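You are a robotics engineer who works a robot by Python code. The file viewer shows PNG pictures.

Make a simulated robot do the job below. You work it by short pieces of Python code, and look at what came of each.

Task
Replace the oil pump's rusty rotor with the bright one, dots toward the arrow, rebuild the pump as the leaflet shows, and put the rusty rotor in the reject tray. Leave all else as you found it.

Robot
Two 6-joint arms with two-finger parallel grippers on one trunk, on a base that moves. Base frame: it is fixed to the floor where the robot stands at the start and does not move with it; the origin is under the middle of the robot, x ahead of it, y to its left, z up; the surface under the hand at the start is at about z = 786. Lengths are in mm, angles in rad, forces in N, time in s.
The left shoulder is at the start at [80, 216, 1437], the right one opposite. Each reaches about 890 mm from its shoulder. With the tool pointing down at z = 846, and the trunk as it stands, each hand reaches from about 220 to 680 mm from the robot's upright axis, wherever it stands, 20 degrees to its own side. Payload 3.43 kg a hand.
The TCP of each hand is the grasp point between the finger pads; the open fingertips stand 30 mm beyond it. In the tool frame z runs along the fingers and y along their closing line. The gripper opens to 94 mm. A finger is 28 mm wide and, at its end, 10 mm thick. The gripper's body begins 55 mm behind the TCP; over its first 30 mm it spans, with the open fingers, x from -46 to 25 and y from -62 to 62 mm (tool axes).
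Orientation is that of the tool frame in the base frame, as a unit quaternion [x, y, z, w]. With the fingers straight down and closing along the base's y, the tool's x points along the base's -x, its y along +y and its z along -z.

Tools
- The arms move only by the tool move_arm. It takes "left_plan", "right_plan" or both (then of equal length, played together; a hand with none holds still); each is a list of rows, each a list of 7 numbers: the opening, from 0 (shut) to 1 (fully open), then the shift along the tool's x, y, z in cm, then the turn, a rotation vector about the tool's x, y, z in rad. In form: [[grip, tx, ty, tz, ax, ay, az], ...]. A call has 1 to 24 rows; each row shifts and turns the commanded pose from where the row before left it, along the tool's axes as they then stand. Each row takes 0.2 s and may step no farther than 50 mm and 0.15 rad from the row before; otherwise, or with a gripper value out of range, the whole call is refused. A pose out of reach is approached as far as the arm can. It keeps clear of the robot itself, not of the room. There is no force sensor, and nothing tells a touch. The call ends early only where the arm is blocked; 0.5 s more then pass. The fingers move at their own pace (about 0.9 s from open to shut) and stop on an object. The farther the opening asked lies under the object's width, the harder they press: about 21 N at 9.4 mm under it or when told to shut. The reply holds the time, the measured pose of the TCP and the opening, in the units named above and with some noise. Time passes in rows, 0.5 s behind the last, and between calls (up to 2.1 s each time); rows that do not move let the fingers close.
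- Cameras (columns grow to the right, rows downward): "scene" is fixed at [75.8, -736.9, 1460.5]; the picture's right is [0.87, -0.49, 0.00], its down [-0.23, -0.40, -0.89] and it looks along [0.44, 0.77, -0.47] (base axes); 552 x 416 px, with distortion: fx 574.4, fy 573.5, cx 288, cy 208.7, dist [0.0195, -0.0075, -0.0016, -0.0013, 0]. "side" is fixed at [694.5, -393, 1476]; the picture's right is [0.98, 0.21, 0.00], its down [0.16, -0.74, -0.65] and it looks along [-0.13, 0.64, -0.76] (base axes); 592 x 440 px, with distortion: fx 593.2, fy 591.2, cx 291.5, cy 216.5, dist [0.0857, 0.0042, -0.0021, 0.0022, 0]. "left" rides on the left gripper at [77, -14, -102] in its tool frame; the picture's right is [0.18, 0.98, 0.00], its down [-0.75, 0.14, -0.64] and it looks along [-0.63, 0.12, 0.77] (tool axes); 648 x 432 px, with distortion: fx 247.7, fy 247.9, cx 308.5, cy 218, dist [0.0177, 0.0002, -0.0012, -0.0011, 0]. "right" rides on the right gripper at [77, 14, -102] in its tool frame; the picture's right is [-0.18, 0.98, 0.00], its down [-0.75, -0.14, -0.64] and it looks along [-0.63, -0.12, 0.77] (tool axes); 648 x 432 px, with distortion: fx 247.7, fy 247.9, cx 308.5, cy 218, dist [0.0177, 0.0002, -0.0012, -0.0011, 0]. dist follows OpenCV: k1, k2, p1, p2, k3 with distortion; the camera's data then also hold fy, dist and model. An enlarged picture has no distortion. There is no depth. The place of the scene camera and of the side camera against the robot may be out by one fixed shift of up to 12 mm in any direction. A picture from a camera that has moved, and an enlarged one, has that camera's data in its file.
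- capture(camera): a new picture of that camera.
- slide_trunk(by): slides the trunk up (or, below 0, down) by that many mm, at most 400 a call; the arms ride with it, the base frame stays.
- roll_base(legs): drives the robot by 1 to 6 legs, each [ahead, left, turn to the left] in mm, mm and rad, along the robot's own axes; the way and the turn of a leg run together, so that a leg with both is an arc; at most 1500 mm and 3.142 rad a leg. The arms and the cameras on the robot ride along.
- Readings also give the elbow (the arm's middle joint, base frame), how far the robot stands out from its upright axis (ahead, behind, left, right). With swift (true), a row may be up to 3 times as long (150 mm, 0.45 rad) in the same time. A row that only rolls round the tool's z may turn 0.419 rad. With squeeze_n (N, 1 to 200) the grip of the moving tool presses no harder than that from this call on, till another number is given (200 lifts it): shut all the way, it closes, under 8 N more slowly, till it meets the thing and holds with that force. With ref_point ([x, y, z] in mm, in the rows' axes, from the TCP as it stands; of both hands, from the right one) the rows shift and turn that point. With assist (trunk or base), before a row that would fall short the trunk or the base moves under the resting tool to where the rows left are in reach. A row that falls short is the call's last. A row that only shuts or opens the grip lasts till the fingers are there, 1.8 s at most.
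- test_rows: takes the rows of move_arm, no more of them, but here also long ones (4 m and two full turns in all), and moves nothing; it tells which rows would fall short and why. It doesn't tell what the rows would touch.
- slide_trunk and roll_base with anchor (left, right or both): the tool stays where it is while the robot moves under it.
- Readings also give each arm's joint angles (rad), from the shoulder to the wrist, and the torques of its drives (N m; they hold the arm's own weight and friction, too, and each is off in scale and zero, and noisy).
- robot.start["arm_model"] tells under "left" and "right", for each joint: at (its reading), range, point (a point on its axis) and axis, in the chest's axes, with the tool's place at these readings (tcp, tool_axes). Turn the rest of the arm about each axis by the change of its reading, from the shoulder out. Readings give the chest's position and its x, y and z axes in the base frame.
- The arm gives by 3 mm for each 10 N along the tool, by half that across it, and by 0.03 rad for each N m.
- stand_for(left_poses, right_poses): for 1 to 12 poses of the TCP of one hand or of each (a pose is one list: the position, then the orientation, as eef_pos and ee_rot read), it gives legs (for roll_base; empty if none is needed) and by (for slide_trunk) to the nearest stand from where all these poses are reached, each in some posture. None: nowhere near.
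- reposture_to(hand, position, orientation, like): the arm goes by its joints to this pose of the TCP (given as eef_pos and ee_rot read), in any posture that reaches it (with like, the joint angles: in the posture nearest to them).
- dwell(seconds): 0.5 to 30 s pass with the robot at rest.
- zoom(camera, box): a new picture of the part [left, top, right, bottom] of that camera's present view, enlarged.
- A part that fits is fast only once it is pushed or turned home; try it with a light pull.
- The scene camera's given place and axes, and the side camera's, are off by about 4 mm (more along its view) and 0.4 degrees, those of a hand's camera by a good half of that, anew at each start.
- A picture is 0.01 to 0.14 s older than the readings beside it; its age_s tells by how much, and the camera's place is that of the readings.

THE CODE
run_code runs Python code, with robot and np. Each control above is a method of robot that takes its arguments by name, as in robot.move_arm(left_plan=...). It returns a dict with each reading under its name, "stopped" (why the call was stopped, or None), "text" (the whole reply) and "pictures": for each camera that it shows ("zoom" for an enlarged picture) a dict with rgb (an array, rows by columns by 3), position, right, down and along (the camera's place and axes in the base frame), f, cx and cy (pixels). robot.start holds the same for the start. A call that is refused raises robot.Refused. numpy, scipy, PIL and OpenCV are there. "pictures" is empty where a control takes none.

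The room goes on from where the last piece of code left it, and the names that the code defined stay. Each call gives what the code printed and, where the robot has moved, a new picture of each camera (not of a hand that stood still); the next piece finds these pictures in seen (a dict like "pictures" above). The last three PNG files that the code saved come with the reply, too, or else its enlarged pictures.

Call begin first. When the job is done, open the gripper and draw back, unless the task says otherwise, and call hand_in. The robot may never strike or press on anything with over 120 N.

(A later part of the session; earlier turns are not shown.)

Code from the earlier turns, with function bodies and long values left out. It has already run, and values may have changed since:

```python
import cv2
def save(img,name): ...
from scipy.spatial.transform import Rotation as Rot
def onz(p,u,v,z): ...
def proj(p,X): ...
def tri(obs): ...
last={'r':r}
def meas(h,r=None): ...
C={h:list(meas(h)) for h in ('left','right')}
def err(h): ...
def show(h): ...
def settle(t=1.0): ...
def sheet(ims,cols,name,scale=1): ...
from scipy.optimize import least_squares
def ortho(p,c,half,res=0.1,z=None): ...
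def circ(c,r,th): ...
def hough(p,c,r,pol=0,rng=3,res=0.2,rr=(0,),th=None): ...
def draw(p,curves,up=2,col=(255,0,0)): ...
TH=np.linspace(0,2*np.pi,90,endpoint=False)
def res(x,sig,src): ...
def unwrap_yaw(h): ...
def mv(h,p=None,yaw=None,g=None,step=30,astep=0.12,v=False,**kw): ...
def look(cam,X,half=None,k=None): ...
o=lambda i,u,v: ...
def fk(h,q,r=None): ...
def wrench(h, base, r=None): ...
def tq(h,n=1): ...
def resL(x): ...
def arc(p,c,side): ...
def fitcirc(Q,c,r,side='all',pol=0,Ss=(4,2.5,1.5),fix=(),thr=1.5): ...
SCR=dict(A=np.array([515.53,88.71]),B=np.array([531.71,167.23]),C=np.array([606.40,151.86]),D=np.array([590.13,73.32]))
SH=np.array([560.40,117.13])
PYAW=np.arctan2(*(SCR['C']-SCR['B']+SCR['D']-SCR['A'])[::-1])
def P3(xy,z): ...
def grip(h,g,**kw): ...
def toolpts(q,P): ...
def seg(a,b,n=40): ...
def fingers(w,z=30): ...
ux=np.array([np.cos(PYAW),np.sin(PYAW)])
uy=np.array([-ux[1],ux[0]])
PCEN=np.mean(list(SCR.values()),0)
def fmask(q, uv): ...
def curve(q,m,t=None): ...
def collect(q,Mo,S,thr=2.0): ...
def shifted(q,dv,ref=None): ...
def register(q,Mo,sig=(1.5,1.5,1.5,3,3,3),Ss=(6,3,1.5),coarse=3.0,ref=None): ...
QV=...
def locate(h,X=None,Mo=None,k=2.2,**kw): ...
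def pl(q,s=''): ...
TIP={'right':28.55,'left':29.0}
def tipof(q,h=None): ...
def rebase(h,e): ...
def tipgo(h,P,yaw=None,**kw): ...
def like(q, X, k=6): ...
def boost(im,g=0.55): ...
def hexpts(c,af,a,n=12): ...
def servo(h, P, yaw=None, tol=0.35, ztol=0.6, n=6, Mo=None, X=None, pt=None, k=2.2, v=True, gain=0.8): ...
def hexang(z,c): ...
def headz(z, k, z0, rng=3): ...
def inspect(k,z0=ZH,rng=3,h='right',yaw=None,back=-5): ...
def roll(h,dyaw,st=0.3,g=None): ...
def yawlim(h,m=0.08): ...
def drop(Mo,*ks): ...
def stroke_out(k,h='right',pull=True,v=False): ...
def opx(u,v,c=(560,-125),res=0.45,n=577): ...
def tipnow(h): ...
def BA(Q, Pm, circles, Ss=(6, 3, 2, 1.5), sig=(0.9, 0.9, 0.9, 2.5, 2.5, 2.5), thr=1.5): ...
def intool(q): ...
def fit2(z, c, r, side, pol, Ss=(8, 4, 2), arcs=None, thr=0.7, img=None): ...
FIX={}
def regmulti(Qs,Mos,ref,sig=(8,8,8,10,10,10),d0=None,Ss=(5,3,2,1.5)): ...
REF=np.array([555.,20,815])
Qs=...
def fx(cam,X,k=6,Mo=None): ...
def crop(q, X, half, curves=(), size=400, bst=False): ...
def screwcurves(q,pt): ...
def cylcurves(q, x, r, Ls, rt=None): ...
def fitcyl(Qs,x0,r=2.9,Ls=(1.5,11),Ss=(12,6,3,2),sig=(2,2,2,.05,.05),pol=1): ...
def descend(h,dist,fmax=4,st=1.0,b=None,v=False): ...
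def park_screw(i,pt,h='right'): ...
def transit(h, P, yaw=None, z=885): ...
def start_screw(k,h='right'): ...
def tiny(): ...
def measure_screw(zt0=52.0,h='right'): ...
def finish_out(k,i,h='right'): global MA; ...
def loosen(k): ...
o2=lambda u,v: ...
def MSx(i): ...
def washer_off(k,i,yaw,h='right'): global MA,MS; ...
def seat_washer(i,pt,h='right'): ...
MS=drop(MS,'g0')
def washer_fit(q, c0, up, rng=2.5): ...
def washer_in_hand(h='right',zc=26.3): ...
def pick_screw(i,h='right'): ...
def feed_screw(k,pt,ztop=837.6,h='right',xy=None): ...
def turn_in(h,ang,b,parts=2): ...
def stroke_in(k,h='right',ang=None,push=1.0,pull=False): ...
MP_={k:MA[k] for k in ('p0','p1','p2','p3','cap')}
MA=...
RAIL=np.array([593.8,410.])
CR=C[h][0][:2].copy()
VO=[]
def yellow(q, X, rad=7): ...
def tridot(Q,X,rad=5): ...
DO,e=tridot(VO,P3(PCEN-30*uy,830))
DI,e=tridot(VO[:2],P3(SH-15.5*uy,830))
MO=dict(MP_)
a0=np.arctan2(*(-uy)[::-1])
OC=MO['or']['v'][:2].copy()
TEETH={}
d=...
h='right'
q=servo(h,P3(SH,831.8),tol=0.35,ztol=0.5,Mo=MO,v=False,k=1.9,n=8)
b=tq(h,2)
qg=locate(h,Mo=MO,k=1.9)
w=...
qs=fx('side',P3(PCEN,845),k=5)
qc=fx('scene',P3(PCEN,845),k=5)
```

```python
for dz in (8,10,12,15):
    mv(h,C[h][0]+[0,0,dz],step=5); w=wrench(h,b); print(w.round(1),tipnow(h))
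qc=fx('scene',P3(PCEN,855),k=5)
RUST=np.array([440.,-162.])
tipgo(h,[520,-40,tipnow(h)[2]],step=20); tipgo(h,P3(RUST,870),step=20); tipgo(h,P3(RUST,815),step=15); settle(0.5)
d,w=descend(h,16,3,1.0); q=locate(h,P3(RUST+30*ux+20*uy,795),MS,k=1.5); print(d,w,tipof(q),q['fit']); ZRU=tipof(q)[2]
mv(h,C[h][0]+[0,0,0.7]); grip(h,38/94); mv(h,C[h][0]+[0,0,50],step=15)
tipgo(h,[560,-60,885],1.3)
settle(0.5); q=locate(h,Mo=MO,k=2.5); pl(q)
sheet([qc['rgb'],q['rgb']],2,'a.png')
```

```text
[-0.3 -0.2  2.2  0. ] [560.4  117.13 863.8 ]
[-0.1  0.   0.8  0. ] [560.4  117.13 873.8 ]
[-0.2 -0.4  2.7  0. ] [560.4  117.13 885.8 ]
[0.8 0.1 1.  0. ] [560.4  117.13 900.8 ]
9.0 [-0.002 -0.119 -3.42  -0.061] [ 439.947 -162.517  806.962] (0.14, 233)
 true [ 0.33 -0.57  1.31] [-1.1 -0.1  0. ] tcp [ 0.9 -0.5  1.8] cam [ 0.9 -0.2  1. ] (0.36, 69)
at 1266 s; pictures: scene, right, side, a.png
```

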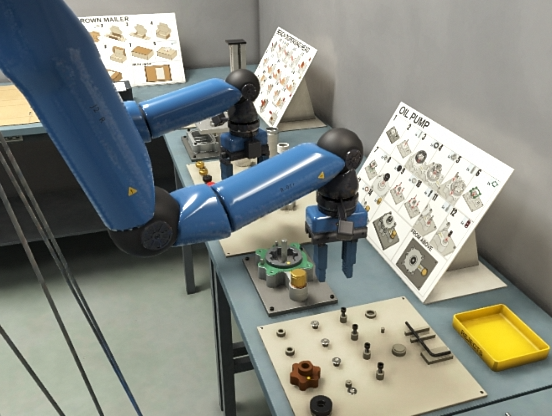

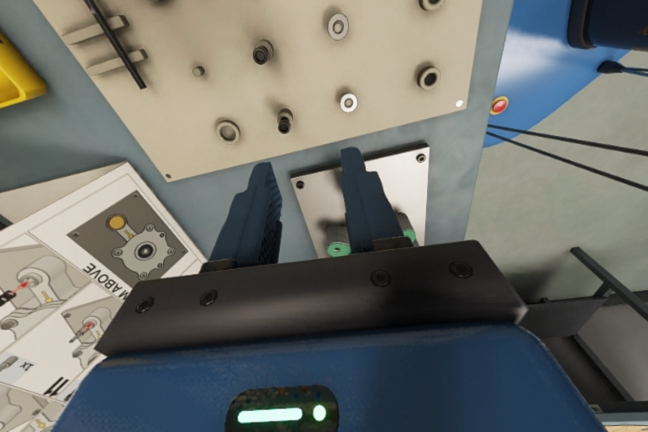

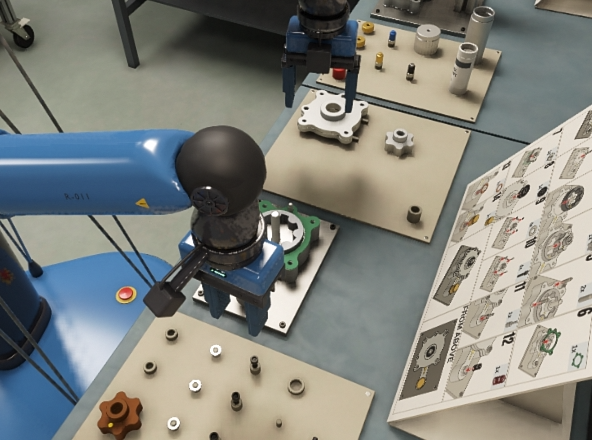

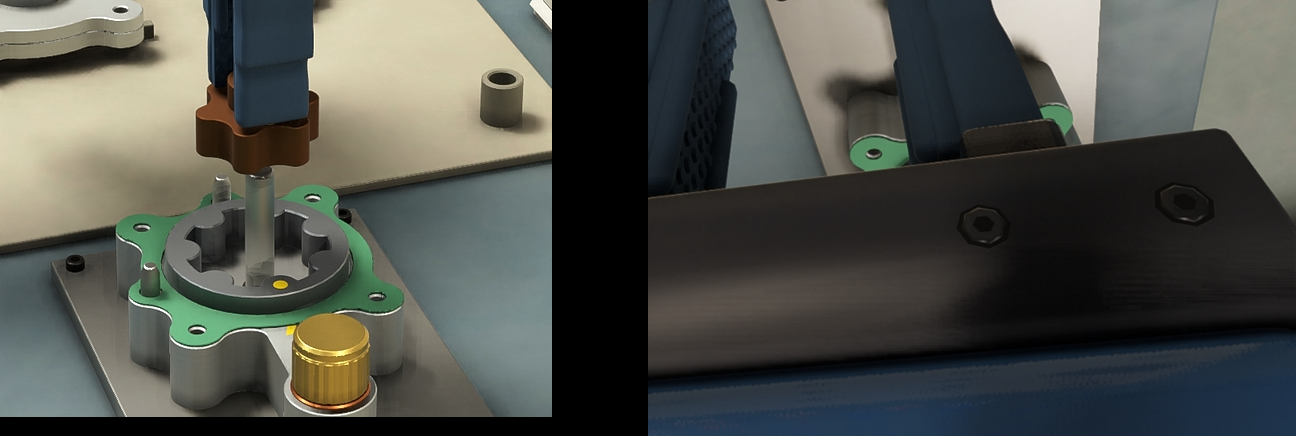

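```python
tipgo('right',[560,-250,870],0.0)
r=robot.slide_trunk(by=-50,anchor='both'); last['r']=r; print(r['stopped'],r['chest position']); settle(1); show('left'); show('right')
h='left'
tipgo(h,[700,380,870],-1.0); settle(0.5); show(h)
VB=[]
for yaw,P in [(-1.0,[705,380,850]),(0.4,[705,380,850]),(-2.2,[705,380,850])]:
    tipgo(h,P,yaw); settle(0.5); VB.append(look(h,[710,377,810],k=4)); print(err(h))
Pb={'c':np.array([710.,377]),'ho':np.array([815.3,11.6]),'hi':np.array([815.3,7.1])}
b0=[hough(q,[710,377,815.5],7.1,0,rng=5,res=0.2) for q in VB]; print(b0)
sheet([ortho(q,[710,377,805.4],32,0.16) for q in VB],3,'a.png')
```

```text
None [60.9, 147.9, 1388.6]
left p [583.1 328.6 918.7] yaw -1.510 e [ 3.1  -1.4  -0.55] a [ 0.001 -0.001 -0.01 ] w 80.0 q [-0.075, 0.267, 0.0, 1.655, -0.002, -1.918, -1.431] tq [0.19, 12.09, -0.34, 6.54, 0.09, 0.04, 0.01]
right p [ 562.1 -251.1  902.4] yaw -0.000 e [ 2.1  -1.1   3.85] a [ 0.004 -0.     0.   ] w 38.5 q [0.41, 0.305, 0.0, 1.545, 0.003, -1.85, -0.412] tq [0.83, 13.36, 0.06, 6.15, 0.12, -0.15, -0.15]
left p [703.7 377.2 899.6] yaw -1.013 e [ 3.7  -2.8   0.35] a [ 0.002  0.004 -0.013] w 80.0 q [0.026, 0.625, 0.0, 1.026, -0.002, -1.653, -1.037] tq [0.17, 16.97, -0.19, 6.73, 0.08, -0.02, -0.01]
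(array([ 2.6 , -1.9 ,  1.05]), array([ 0.002,  0.004, -0.013]))
(array([ 3.4 , -0.9 , -0.15]), array([-0.004, -0.001, -0.008]))
(array([ 3.1 , -2.2 , -1.55]), array([ 0.001,  0.003, -0.008]))
[(np.float64(3.2564643084903335), array([712.4, 376.6, 815.5]), 7.1), (np.float64(2.863955143504153), array([711.8, 377. , 815.5]), 7.1), (np.float64(3.345728287598545), array([710.6, 375.4, 815.5]), 7.1)]
at 1282 s; pictures: scene, right, left, side, a.png
```

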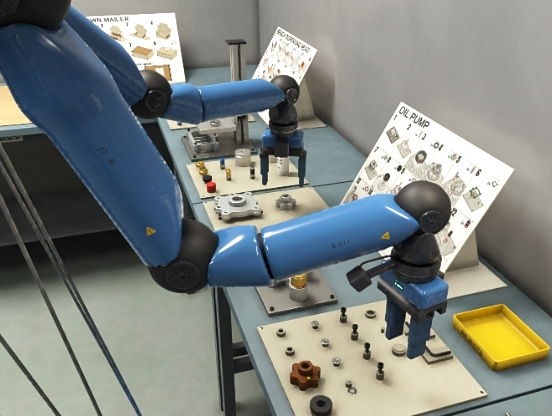

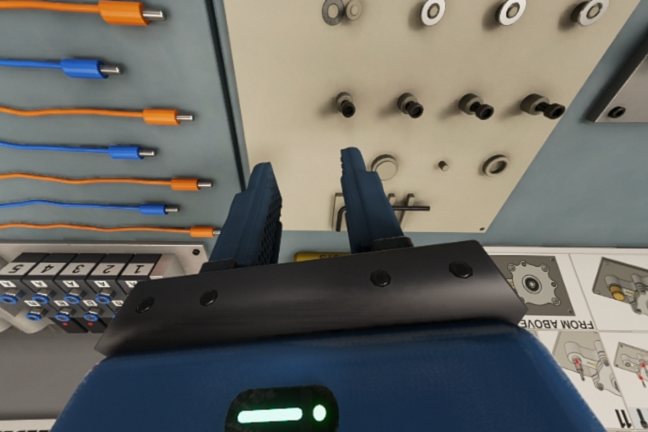

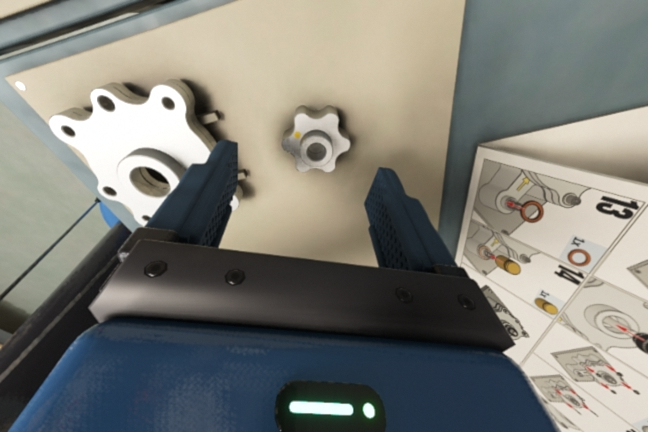

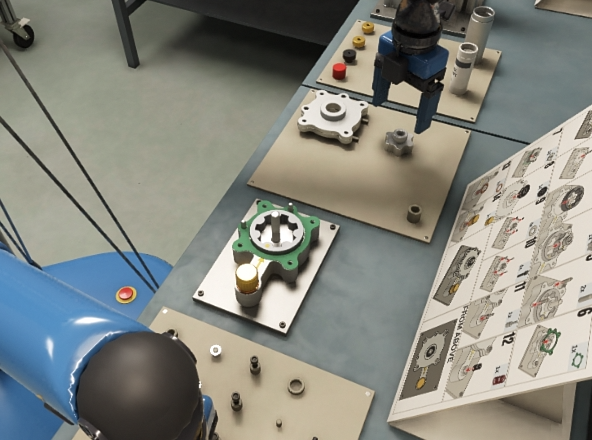

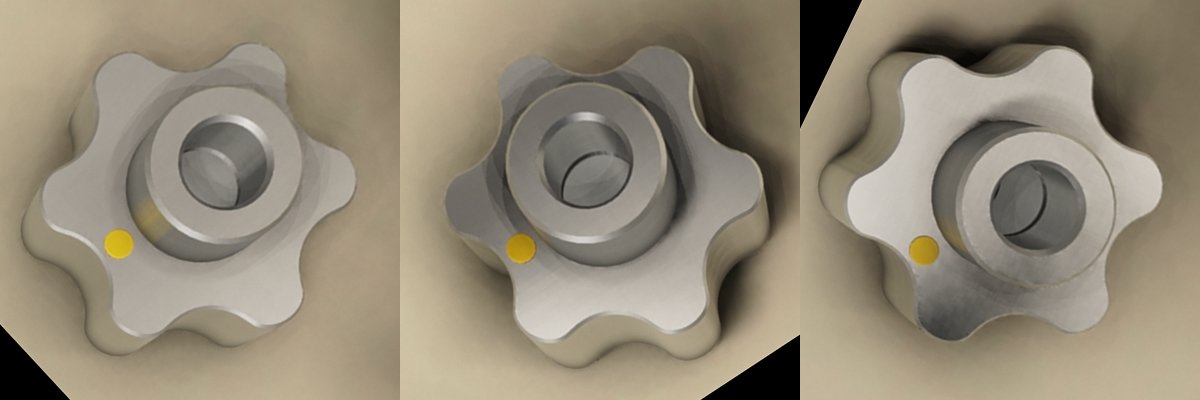

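```python
def fixyaw(h,a): 
    C[h][1]=Rot.from_rotvec([0,0,a])*C[h][1]; mv(h)
def dirv(a): return np.array([np.cos(a),np.sin(a)])
cb=np.array([711.7,376.8]); ab=2.216
Pb={'c':cb.copy(),'hi':np.array([815.6,7.1]),'ho':np.array([815.6,11.4]),'lo':np.array([805.2,5.5])}
cs={'hi':('c','hi','all',0),'ho':('c','ho','near',0)}
for i in range(6):
    a=ab+np.pi/6+i*np.pi/3; Pb['l%d'%i]=cb+19.7*dirv(a); cs['l%d'%i]=('l%d'%i,'lo',(a-0.9,a+0.9),0)
MB0={c:dict(v=np.r_[Pb[a],Pb[b]],side=s,pol=p) for c,(a,b,s,p) in cs.items()}
QB=[register(q,MB0,sig=(1,1,1,2,2,2),Ss=(6,4),coarse=2) for q in VB]
MB,QB,dv=BA(QB,Pb,cs,Ss=(5,3,2,1.5),thr=1.0)
cb=Pb['c'].copy(); L=np.array([Pb['l%d'%i] for i in range(6)])-cb
ab=np.angle(np.mean([np.exp(1j*(np.arctan2(L[i,1],L[i,0])-np.pi/6-i*np.pi/3)) for i in range(6)]))
print({k:Pb[k] for k in ('c','hi','ho','lo')},np.linalg.norm(L,axis=1),L.mean(0),ab)
D_,e=tridot(QB,P3(cb+15.6*dirv(ab),805.4)); print(D_,e,np.arctan2(*(D_[:2]-cb)[::-1]),np.linalg.norm(D_[:2]-cb))
sheet([crop(q,P3(cb,808),32,[curve(q,m)[1] for m in MB.values()]) for q in QB],3,'a.png')
fixyaw(h,-0.007)
grip(h,34/94); XB=P3(cb,810)
q=servo(h,P3(cb,824),ab-np.pi,Mo=MB,X=XB,k=4,tol=0.5,ztol=1)
```

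```text
BA med 0.27 693
{'c': array([711.369, 376.764]), 'hi': array([816.096,   6.944]), 'ho': array([816.873,  11.626]), 'lo': array([805.342,   5.636])} [19.209 18.947 19.322 19.791 19.899 19.62 ] [0.407 0.225] 2.176838971720423
[702.848 389.799 805.473] [0.07501702676352412, 0.06166433554862056, 0.03790697780377448] 2.1497727058891662 15.57211700991634
  servo [ 1.33 -0.54 -3.37] [-0.4  0.4  1. ] (0.43, 163)
  servo [ 1.12 -0.15 -0.58] [-1.  -0.1  0.2] (0.44, 153)
  servo [-0.3   0.85  0.11] [-0.6 -0.5 -0.9] (0.48, 162)
  servo [-0.56  0.9  -0.18] [-1.3  0.2  0.8] (0.45, 161)
  servo [ 0.09 -0.66 -0.66] [-1.  -0.3  0.8] (0.42, 161)
  servo [ 0.29 -0.58 -0.62] [-1.   0.5 -0.1] (0.51, 158)
at 1289 s; pictures: scene, left, side, a.png
```

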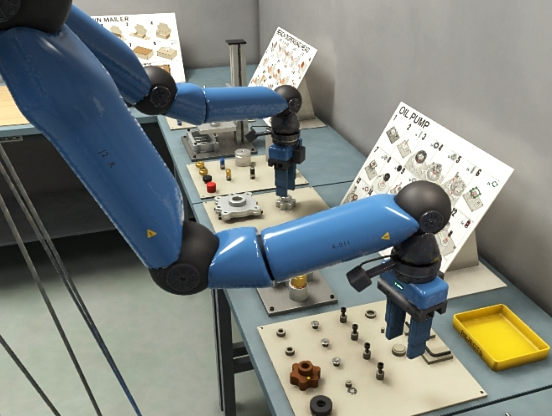

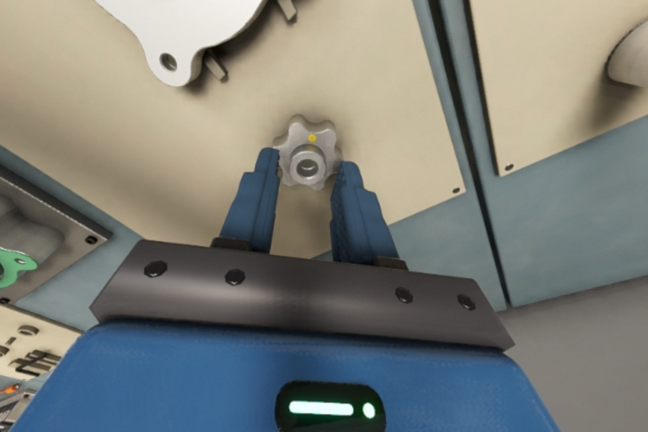

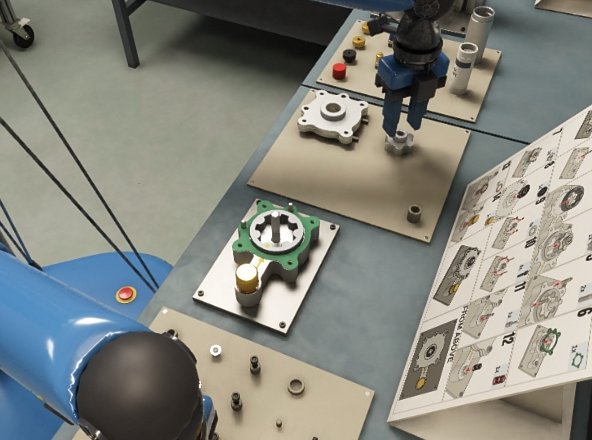

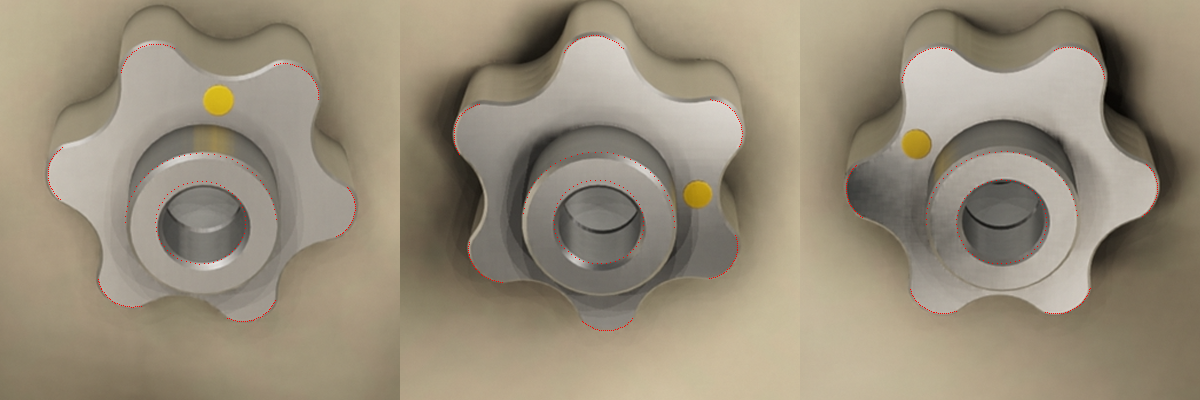

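```python
cb=cb+L.mean(0)
for nm,z_,r_ in [('hi',817.4,7.3),('ho',817.4,11.5)]:
    f_=fitcirc(QB,P3(cb,z_),r_,'all',0,Ss=(2,1.5),fix=(0,1),thr=1.0); print(f_); MB[nm]=dict(v=f_[0],side='all',pol=0)
q=servo(h,P3(cb,807),ab-np.pi,Mo=MB,X=XB,k=4,tol=0.5,ztol=0.6,n=8,v=False); print(q['err'],q['fit'])
b=tq(h,2); print(grip(h,0),wrench(h,b))
mv(h,C[h][0]+[0,0,10],step=4); print(wrench(h,b)); mv(h,C[h][0]+[0,0,30],step=10); settle(0.5)
def rotor_model(c,a,up):
    # c: centre of the top face, a: the dot's angle; up=+1 base frame, -1 tool frame
    Mo={}
    for i in range(6):
        t=a+np.pi/6+i*np.pi/3; Mo['l%d'%i]=dict(v=np.r_[c[:2]+19.46*dirv(t),c[2]-up*0.13,5.636],side=(t-0.9,t+0.9),pol=0)
    for nm in ('hi','ho'): Mo[nm]=dict(v=np.r_[c[:2],c[2]+up*(MB[nm]['v'][2]-805.47),MB[nm]['v'][3]],side='all',pol=0)
    return Mo
def rotor_in_hand(x0=None):
    zt=intool(look(h,tipnow(h),k=4)); x=np.array([0,0,TIP[h]+1.4,0.]) if x0 is None else np.array(x0); xp=x.copy()
    dot=yellow(zt,[15.6,0,x[2]],6)
    for S in (10,5,3,2,1.5):
        Mo=rotor_model(x[:3],x[3],-1); E=collect(zt,Mo,S,1.0)
        def f(y):
            Mo=rotor_model(y[:3],y[3],-1)
            r=[((proj(zt,circ(Mo[k]['v'][:3],Mo[k]['v'][3],t+(y[3]-x[3])*(k[0]=='l')))-e)*n).sum(1) for k,t,X,e,n in E]
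            return np.concatenate(r+[4*(proj(zt,np.r_[y[:2]+15.62*dirv(y[3]),y[2]])[0]-dot),[(y[2]-xp[2])*2]])
        s=least_squares(f,x,loss='cauchy',f_scale=max(.5,S/4)); x=s.x
    print('rotor in hand',x,np.median(abs(s.fun)).round(2),len(s.fun),s.fun[-3:-1]/4)
    return x,crop(zt,x[:3],34,[curve(zt,m)[1] for m in rotor_model(x[:3],x[3],-1).values()],500)
xr,im=rotor_in_hand(); save(im,'a.png')
```

```text
(array([711.775, 376.989, 817.236,   7.127]), 0.35, 178)
(array([711.775, 376.989, 817.51 ,  11.309]), 0.43, 159)
[ 0.278 -0.215 -0.141] (0.34, 221)
23.6 [ 0.713 -0.249  0.194  0.005]
[ 0.123  0.059  1.075 -0.   ]
rotor in hand [ 0.619  0.132 29.946  0.009] 0.24 183 [0.062 0.362]
at 1296 s; pictures: scene, left, side, a.png
```

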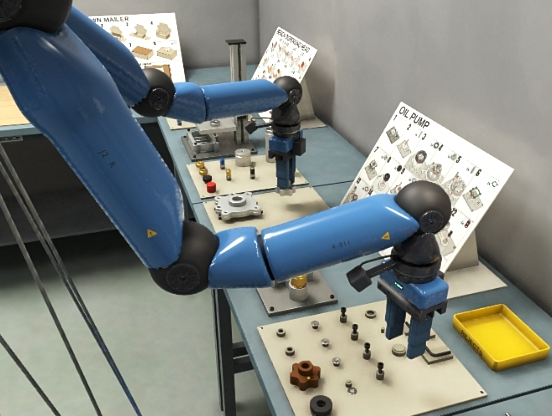

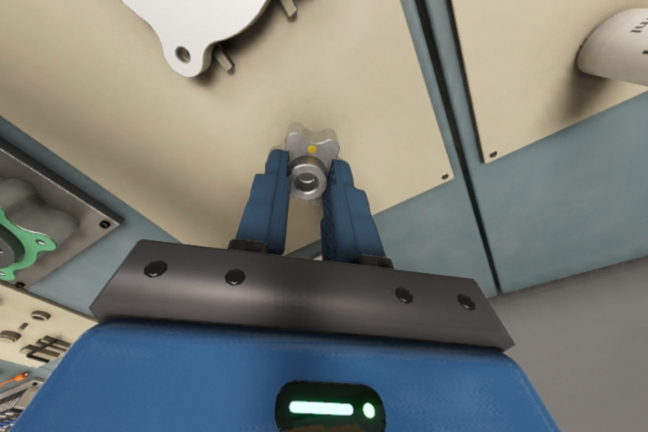

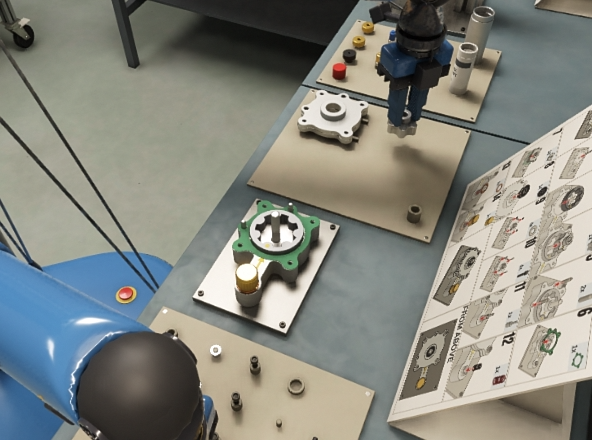

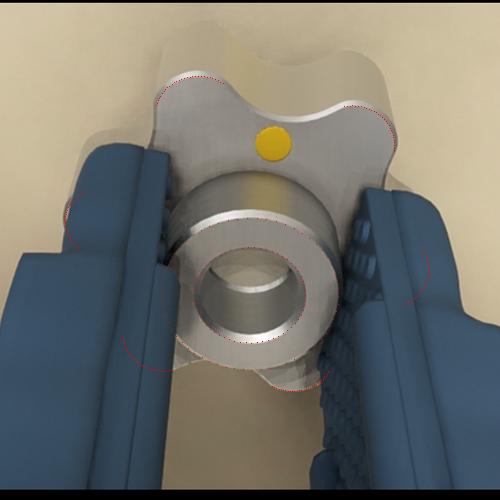

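```python
ptb=np.array([xr[0],xr[1],xr[2]+18.5]); psi=PYAW+np.pi/2+xr[3]
mv(h,C[h][0]*[1,1,0]+[0,0,880+ptb[2]],step=20)
mv(h,P3([620,250],880+ptb[2]),0.2,step=20); mv(h,P3(SH,882+ptb[2]),psi,step=20); settle(0.5)
XO=P3(PCEN-15*uy,825)
q=locate(h,XO,MO,k=2); pl(q); fixyaw(h,q['a'][2]/1000)
q=servo(h,P3(SH,872.5),pt=ptb,Mo=MO,X=XO,k=2,tol=0.3,ztol=1,n=10)
z=like(q,P3(OC-31*uy,830.4),k=5); d_=yellow(z,P3(OC-31*uy,830.4)); Dn=onz(z,*d_,830.4); print('outer dot',(Dn[:2]-OC)@ux,(Dn[:2]-OC)@uy)
xr,im=rotor_in_hand(xr)
qc=fx('scene',P3(SH,870),k=6,Mo=MO)
cvs=[toolpts(q,circ([xr[0],xr[1],ptb[2]],6.3,TH)),circ(P3(SH,868),6,TH)]
sheet([draw(q,[curve(q,m)[1] for m in MO.values()],1),crop(qc,P3(SH,872),35,cvs,436)],2,'a.png')
```

```text
true [-0.26 -0.72  0.42] [ 3.  -2.6 -6.4] tcp [ 1.4 -0.7 -0. ] cam [ 3.  -1.1  1.5] (0.22, 301)
  servo [ 0.77 -0.4   0.49] [ 1.8 -2.6  2.4] (0.28, 317)
  servo [-0.37 -0.12 -0.85] [ 1.9 -2.4  2.7] (0.29, 319)
  servo [-0.1   0.02  0.06] [ 2.4 -2.2  2.4] (0.27, 313)
outer dot -0.25055532862144453 -30.990656552316636
rotor in hand [ 0.498  0.176 30.14   0.008] 0.33 207 [0.05  0.083]
at 1304 s; pictures: scene, left, side, a.png
```

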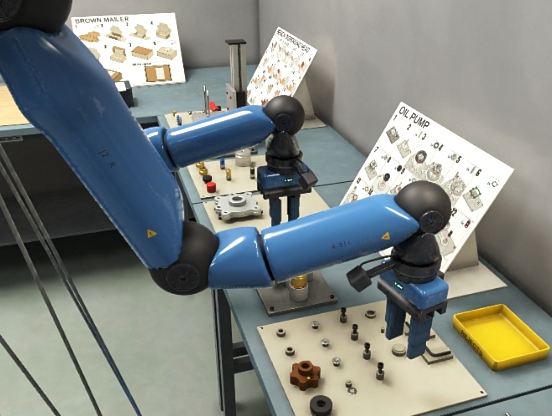

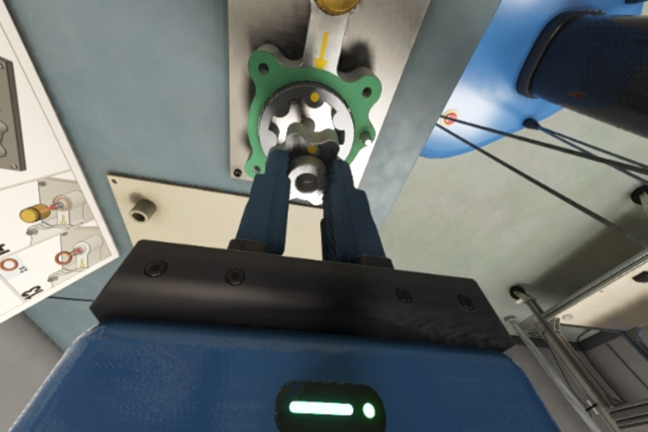

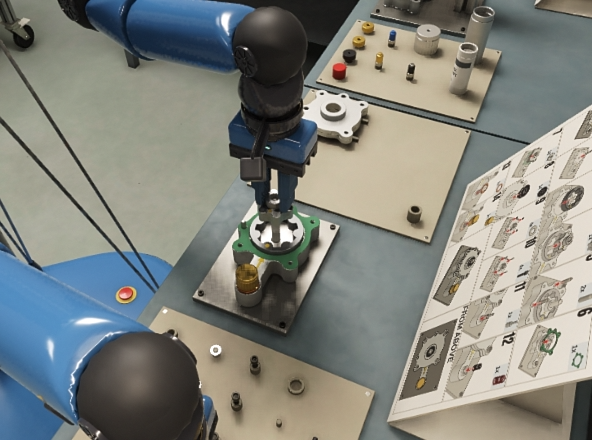

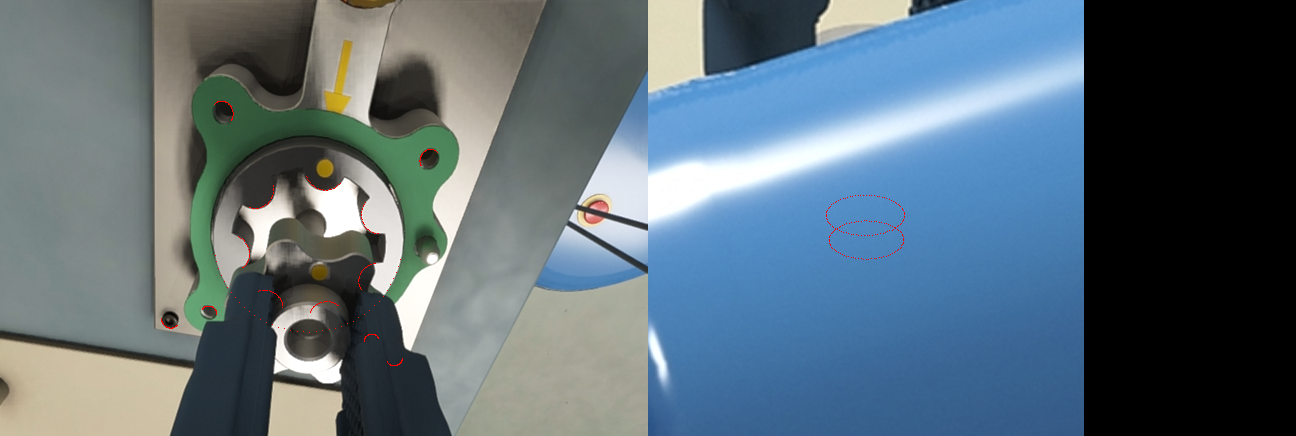

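```python
b=tq(h,2)
d,w=descend(h,9,4,1.0,b=b); print(d,w.round(1))
q=locate(h,XO,MO,k=2); print(toolpts(q,ptb)-P3(SH,0),q['a'])
if d>=9:
    d,w=descend(h,30,4,2.5,b=b); print(d,w.round(1))
    q=locate(h,XO,MO,k=2); print(toolpts(q,ptb)-P3(SH,0),q['a'],q['fit'])
qs=fx('side',P3(PCEN,835),k=6); sheet([like(q,P3(SH-15*uy,835),k=3.5)['rgb'],qs['rgb']],2,'a.png')
```

```text
9.0 [ 0.4 -0.2 -0.9 -0. ]
[ -0.587   0.163 864.293] [ 1.795 -2.643  2.514]
30.0 [ 0.3 -0.3 -0.   0. ]
[  0.267  -0.468 833.952] [ 2.006 -1.203  1.339] (0.32, 252)
at 1316 s; pictures: scene, left, side, a.png
```

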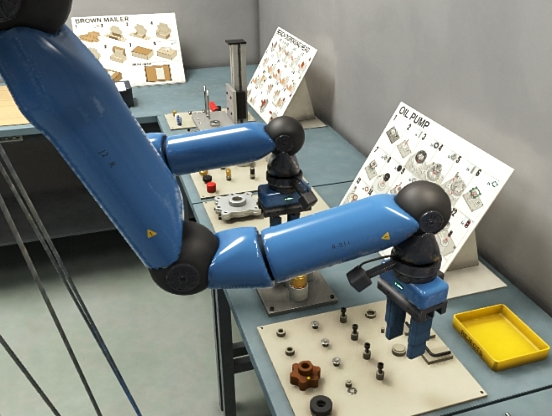

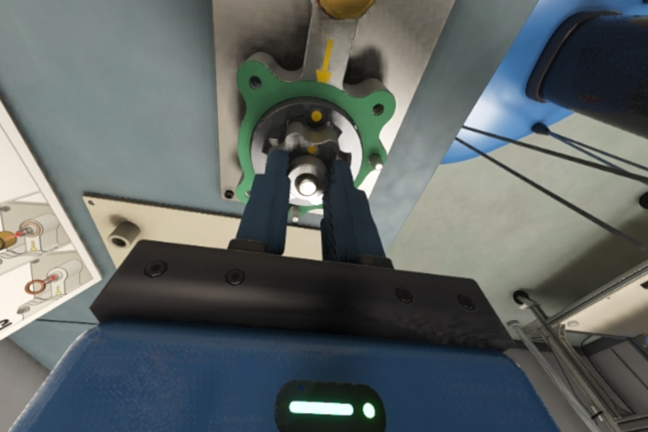

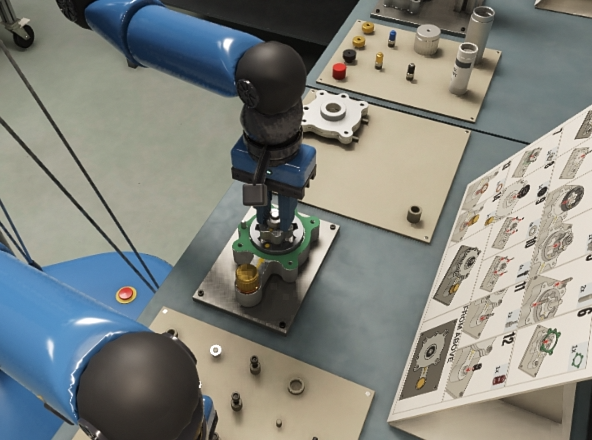

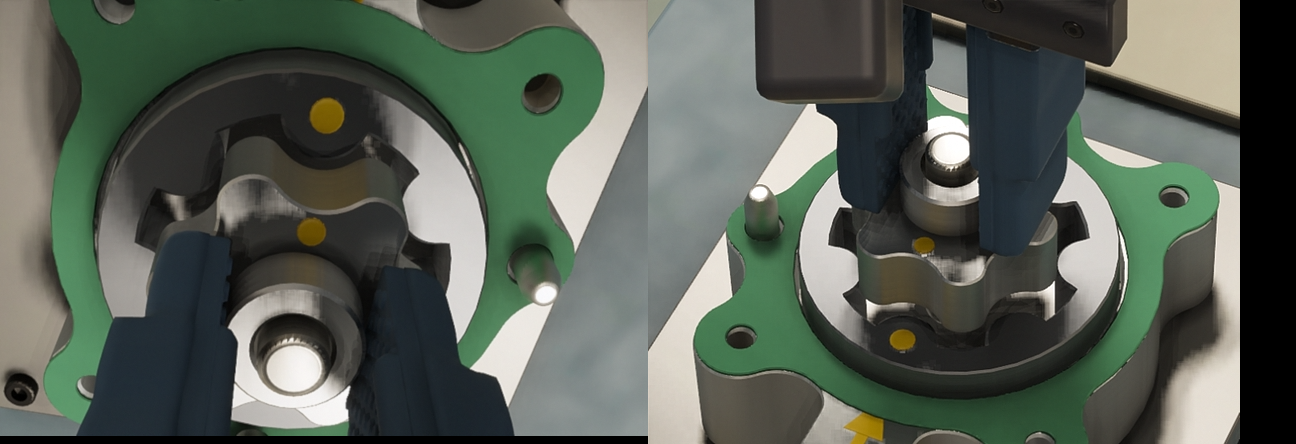

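```python
d,w=descend(h,25,4,1.0,b=b); print(d,w.round(1))
q=locate(h,XO,MO,k=2); X=toolpts(q,ptb)-P3(SH,0); print(X,q['a'],q['fit'])
if X[2]<813.5:
    mv(h,C[h][0]+[0,0,0.8]); grip(h,36/94); mv(h,C[h][0]+[0,0,55],step=10); grip(h,0.85); settle(0.5)
    q=locate(h,XO,MO,k=2)
qs=fx('side',P3(PCEN,835),k=6); sheet([like(q,P3(SH-15*uy,835),k=3.2)['rgb'],qs['rgb']],2,'a.png')
```

```text
23.0 [ 1.7 -1.2 -5.9 -0. ]
[  0.619   0.149 812.704] [ 0.458 -1.892  1.516] (0.36, 230)
at 1333 s; pictures: scene, left, side, a.png
```

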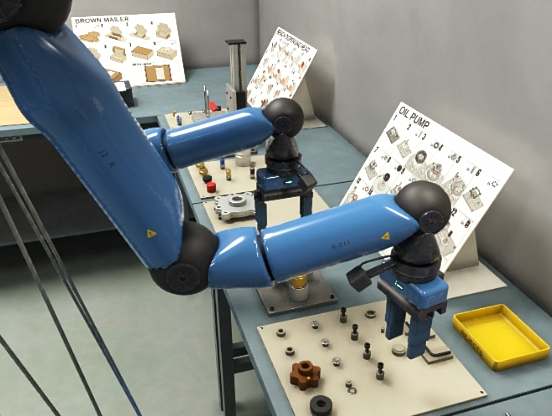

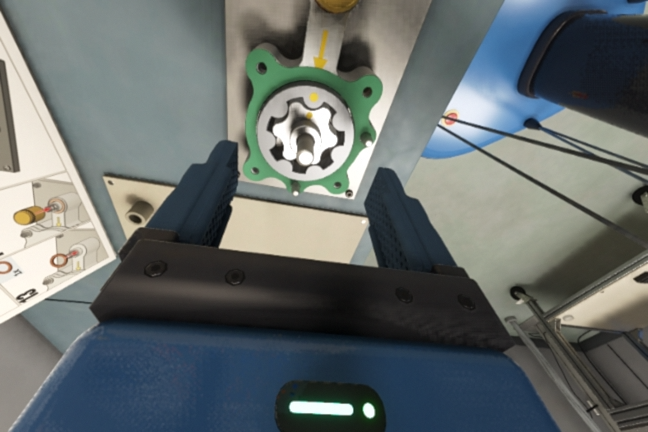

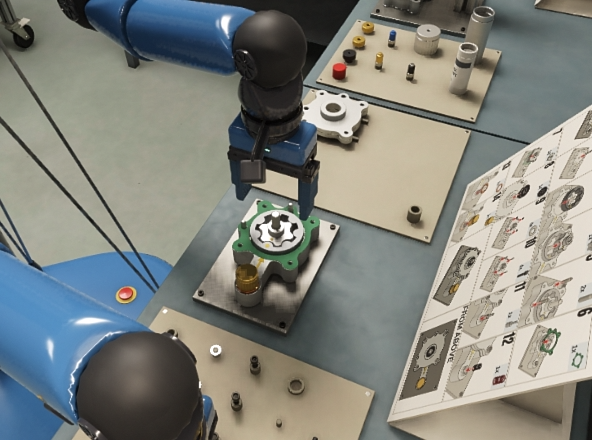

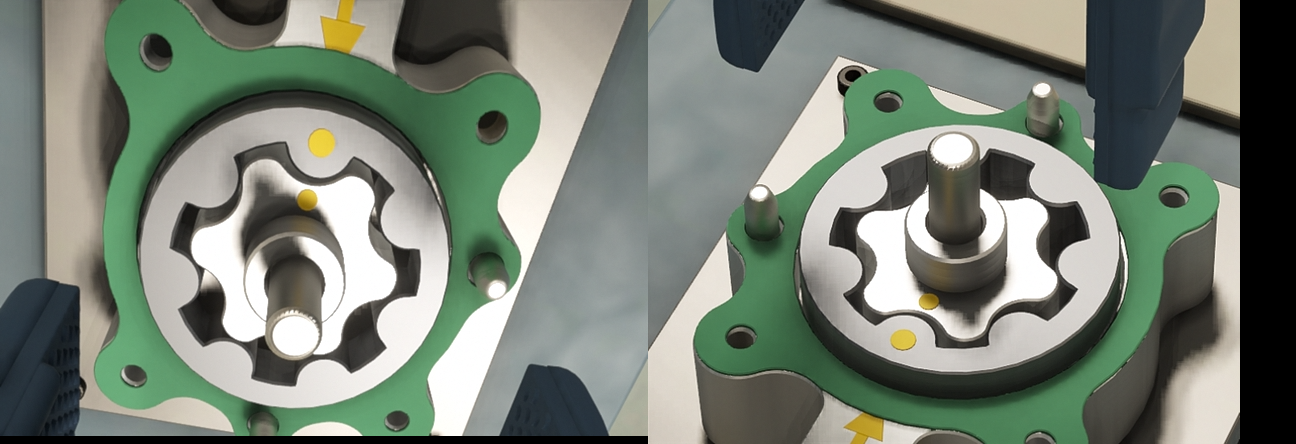

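```python
r=robot.slide_trunk(by=48,anchor='both'); last['r']=r; print(r['stopped'],r['chest position'])
tipgo('right',[600,-110,890],0.0)
VN=[]
for yaw in (1.37,0.2,2.3):
    tipgo(h,P3(PCEN,888),yaw); settle(0.5); q=locate(h,Mo=MO,k=2.3); VN.append(q); pl(q)
DO,e=tridot(VN,P3(PCEN-31*uy,830.4)); print('outer dot',DO,np.round(e,2),(DO[:2]-OC)@ux,(DO[:2]-OC)@uy)
DI,e=tridot(VN,P3(SH-15.5*uy,830.5)); print('inner dot',DI,np.round(e,2),(DI[:2]-SH)@ux,(DI[:2]-SH)@uy)
for nm,c,z_,r0,side,pol in [('dw1',MA['d1']['v'][:2],834.5,2.3,'all',-1),('dw2',MA['d2']['v'][:2],834.5,2.3,'all',-1),('shaft',SH,869,4.7,'all',0)]:
    print(nm,'start',fitcirc(QV,P3(c,z_),r0,side,pol,Ss=(4,2,1.5),thr=0.8),'now',fitcirc(VN+VO,P3(c,z_),r0,side,pol,Ss=(4,2,1.5),thr=0.8))
tipgo(h,P3(CR,880),PYAW); settle(0.5)
qc=fx('scene',P3(PCEN,825),k=6); qk=look(h,P3(CR,815),k=2.2)
sheet([cv2.resize(qc['rgb'],None,fx=1.3,fy=1.3,interpolation=cv2.INTER_CUBIC),ortho(qk,P3(CR,809.5),70,0.26)],2,'a.png')
```

```text
None [61.4, 149.1, 1433.0]
 true [-0.09  0.78  2.02] [ 2.8 -3.3  8.1] tcp [1.3 1.1 1.9] cam [2.2 0.  2.7] (0.16, 442)
 true [-0.08  0.46  0.87] [ 3.  -3.3  5.2] tcp [ 1.5 -0.7  1.2] cam [1.1 0.6 1.9] (0.25, 456)
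 true [-0.67  0.47  2.44] [2.3 1.7 3.3] tcp [-0.1  0.   1.7] cam [ 0.4 -0.2  1.9] (0.23, 463)
outer dot [554.648  89.913 830.815] [0.06 0.06 0.04] -0.11635977051989167 -31.214255876736246
inner dot [557.898 102.241 830.617] [0.07 0.12 0.07] 0.5542747365620343 -15.087691401393348
dw1 start (array([512.026, 122.186, 834.743,   2.406]), 0.23, 1105) now (array([511.897, 122.314, 834.425,   2.267]), 0.34, 419)
dw2 start (array([570.693, 168.507, 834.71 ,   2.365]), 0.26, 1195) now (array([570.534, 168.584, 834.541,   2.283]), 0.23, 412)
shaft start (array([560.088, 117.154, 867.455,   5.13 ]), 0.4, 1064) now (array([560.532, 117.056, 868.797,   5.481]), 0.54, 364)
at 1349 s; pictures: scene, right, left, side, a.png
```

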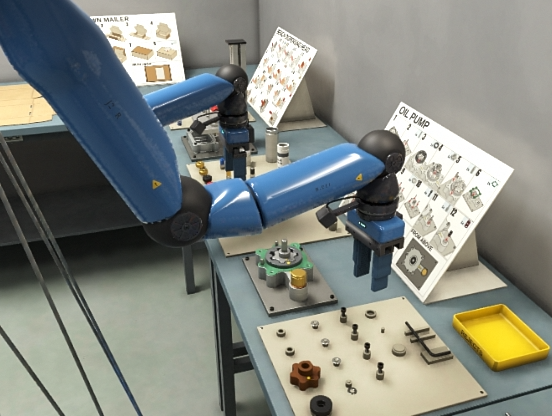

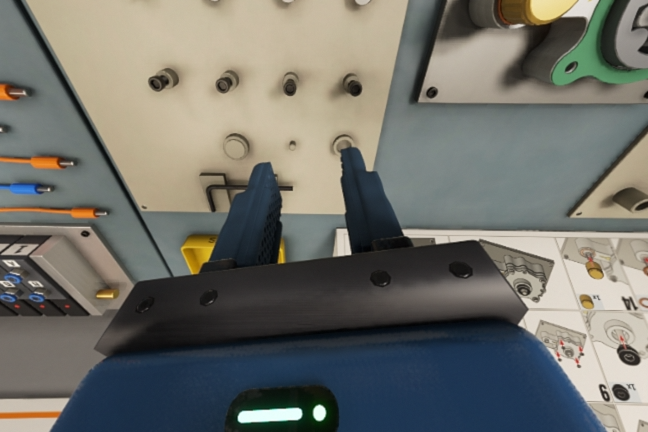

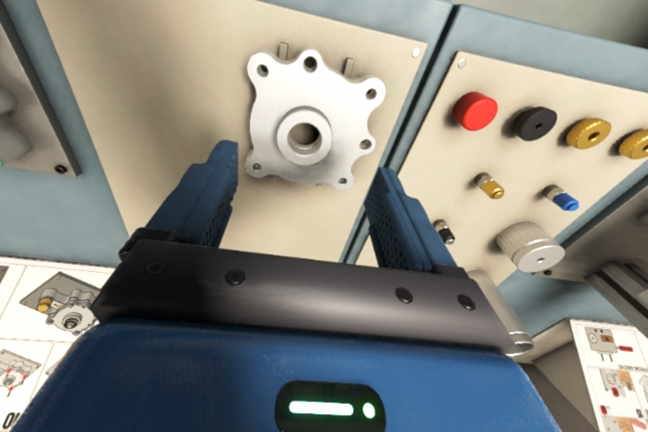

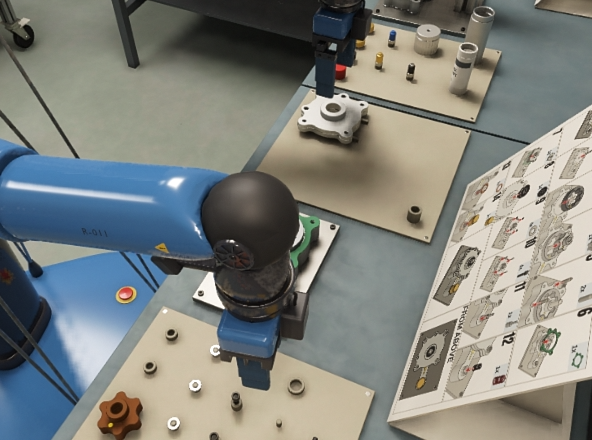

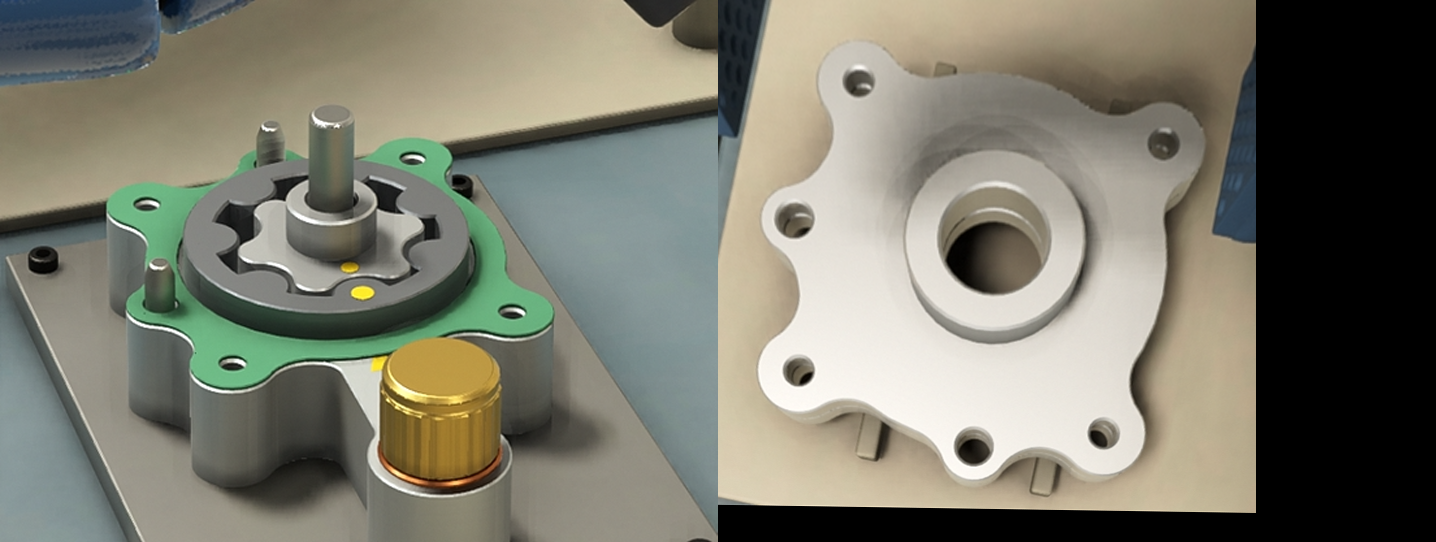

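```python
qo=shifted(Qs[0],FIX['side'],REF); qn=fx('side',P3(PCEN,830),k=4)
cv=[circ(P3(SH,868.8),5,TH)]
ims=[crop(a,P3(SH,868),12,cv,300) for a in (qo,qn)]
COV={k:v for k,v in MA.items() if k not in MP_}
C0=P3(SH,838.4)
def cover_model(x,up=1):
    # x: centre of the boss at the cover's top, and the turn from its seated heading (base) / heading of its ux (tool frame, up=-1)
    Mo={}
    for k,m in COV.items():
        d=m['v'][:3]-C0; loc=np.array([d[:2]@ux,d[:2]@uy*up]); c,s=np.cos(x[3]),np.sin(x[3])
        side=m['side']
        if not isinstance(side,str): side=tuple(sorted((up*(t-PYAW)+x[3]) for t in side))
        Mo[k]=dict(v=np.r_[x[0]+c*loc[0]-s*loc[1],x[1]+s*loc[0]+c*loc[1],x[2]+up*d[2],m['v'][3]],side=side,pol=m['pol'])
    return Mo
def fit_cover(q,x0,up=1,Ss=(10,6,3,2,1.5),zs=1.0):
    x=np.array(x0,float); xp=x.copy()
    for S in Ss:
        E=collect(q,cover_model(x,up),S,1.5)
        def f(y):
            Mo=cover_model(y,up)
            return np.concatenate([((proj(q,circ(Mo[k]['v'][:3],Mo[k]['v'][3],t))-e)*n).sum(1) for k,t,X,e,n in E]+[[(y[2]-xp[2])/zs]])
        s=least_squares(f,x,loss='cauchy',f_scale=max(.4,S/4)); x=s.x
    return x,(np.median(abs(s.fun)).round(2),len(s.fun))
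xc,fit=fit_cover(qk,[*CR,810,PYAW]); print(xc,fit)
MCr=cover_model(xc); XC=P3(xc[:2],xc[2])
grip(h,56/94)
servo(h,P3(xc,xc[2]+20),xc[3],tol=0.8,ztol=1,Mo=MCr,X=XC,v=False,k=1.9); q=servo(h,P3(xc,xc[2]+1.4),tol=0.4,ztol=0.6,Mo=MCr,X=XC,v=False,k=1.9,n=8); print(q['err'],q['fit'],q['a'])
b=tq(h,2); print(grip(h,0),wrench(h,b))
mv(h,C[h][0]+[0,0,10],step=4); print(wrench(h,b)); mv(h,C[h][0]+[0,0,30],step=10); settle(0.5)
zt=intool(look(h,tipnow(h)+C[h][1].apply([10,0,0]),k=1.9)); xh,fit=fit_cover(zt,[0,0,TIP[h]+1.2,np.pi],-1); print('cover in hand',xh,fit)
sheet([draw(zt,[curve(zt,m)[1] for m in cover_model(xh,-1).values()],1),np.concatenate(ims,1)],2,'a.png')
```

```text
[595.602 408.294 811.41   -0.203] (np.float64(0.37), 498)
[0.1   0.06  0.291] (0.48, 332) [ 1.219 -1.677  1.111]
43.7 [ 0.013  0.12   0.44  -0.028]
[-0.475 -0.025  4.098  0.019]
cover in hand [ 0.595  0.151 30.125  3.144] (np.float64(0.47), 341)
at 1358 s; pictures: scene, left, side, a.png
```

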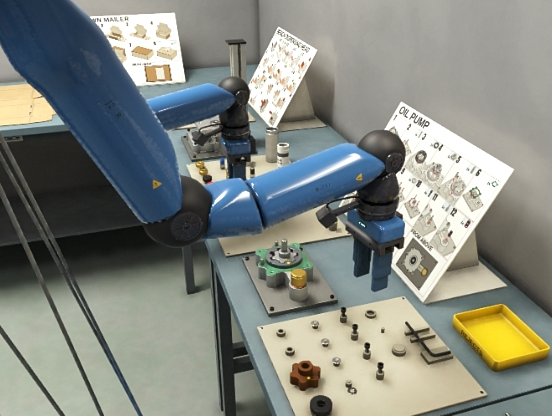

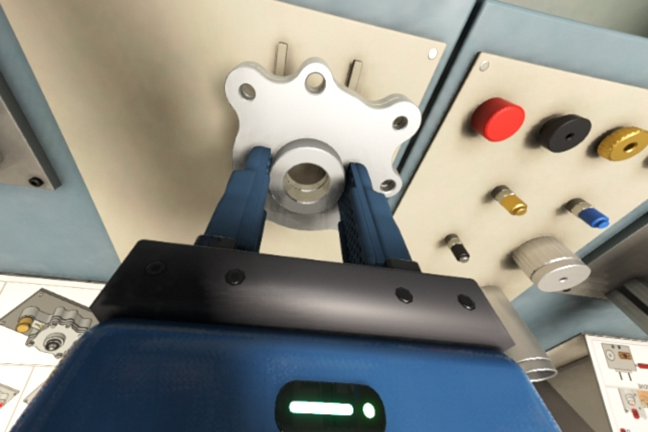

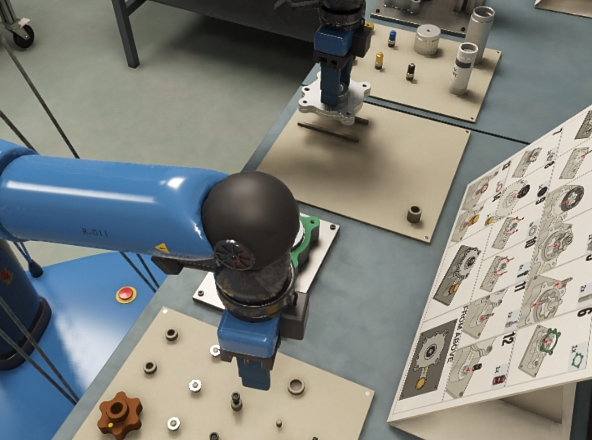

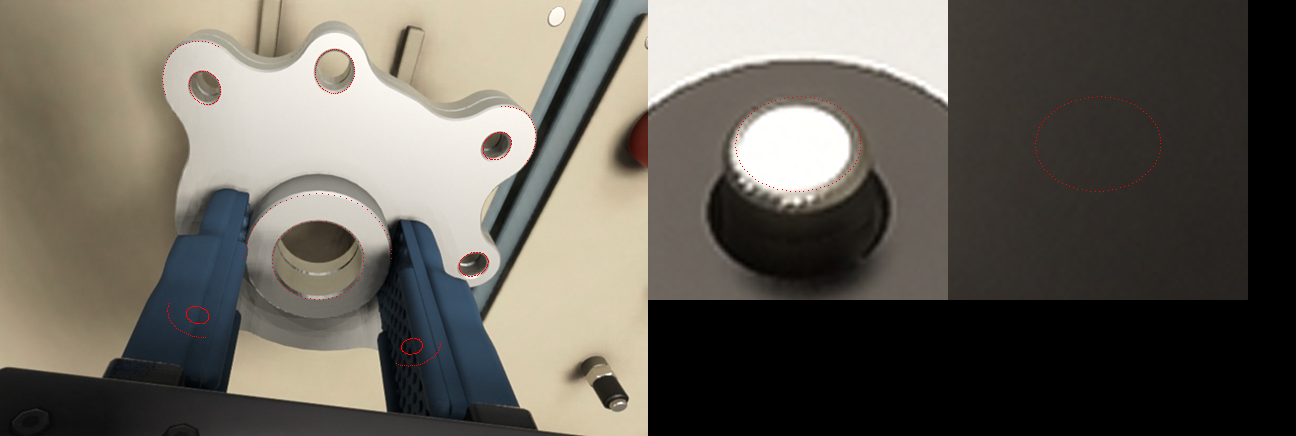

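```python
tipgo('right',[560,-260,900],0.0)
qn=fx('side',P3(PCEN,830),k=4); ims=[crop(a,P3(SH,868),12,cv,300) for a in (qo,qn)]
ptc=np.array([xh[0],xh[1],xh[2]+15.7]); psi=PYAW+(xh[3]-np.pi)
mv(h,C[h][0]*[1,1,0]+[0,0,880+ptc[2]],step=15); mv(h,P3(SH,880+ptc[2]),psi,step=15); settle(0.5)
XO=P3(PCEN-20*ux-20*uy,810)
q=locate(h,XO,MP_,k=1.5); pl(q)
sheet([draw(q,[curve(q,m)[1] for m in MO.values()],1),np.concatenate(ims,1)],2,'a.png')
```

```text
true [1.46 1.07 0.66] [ 3.4 -1.5  1.7] tcp [3.3 0.9 0.3] cam [ 3.4 -0.3  0.1] (0.11, 120)
at 1366 s; pictures: scene, right, left, side, a.png
```

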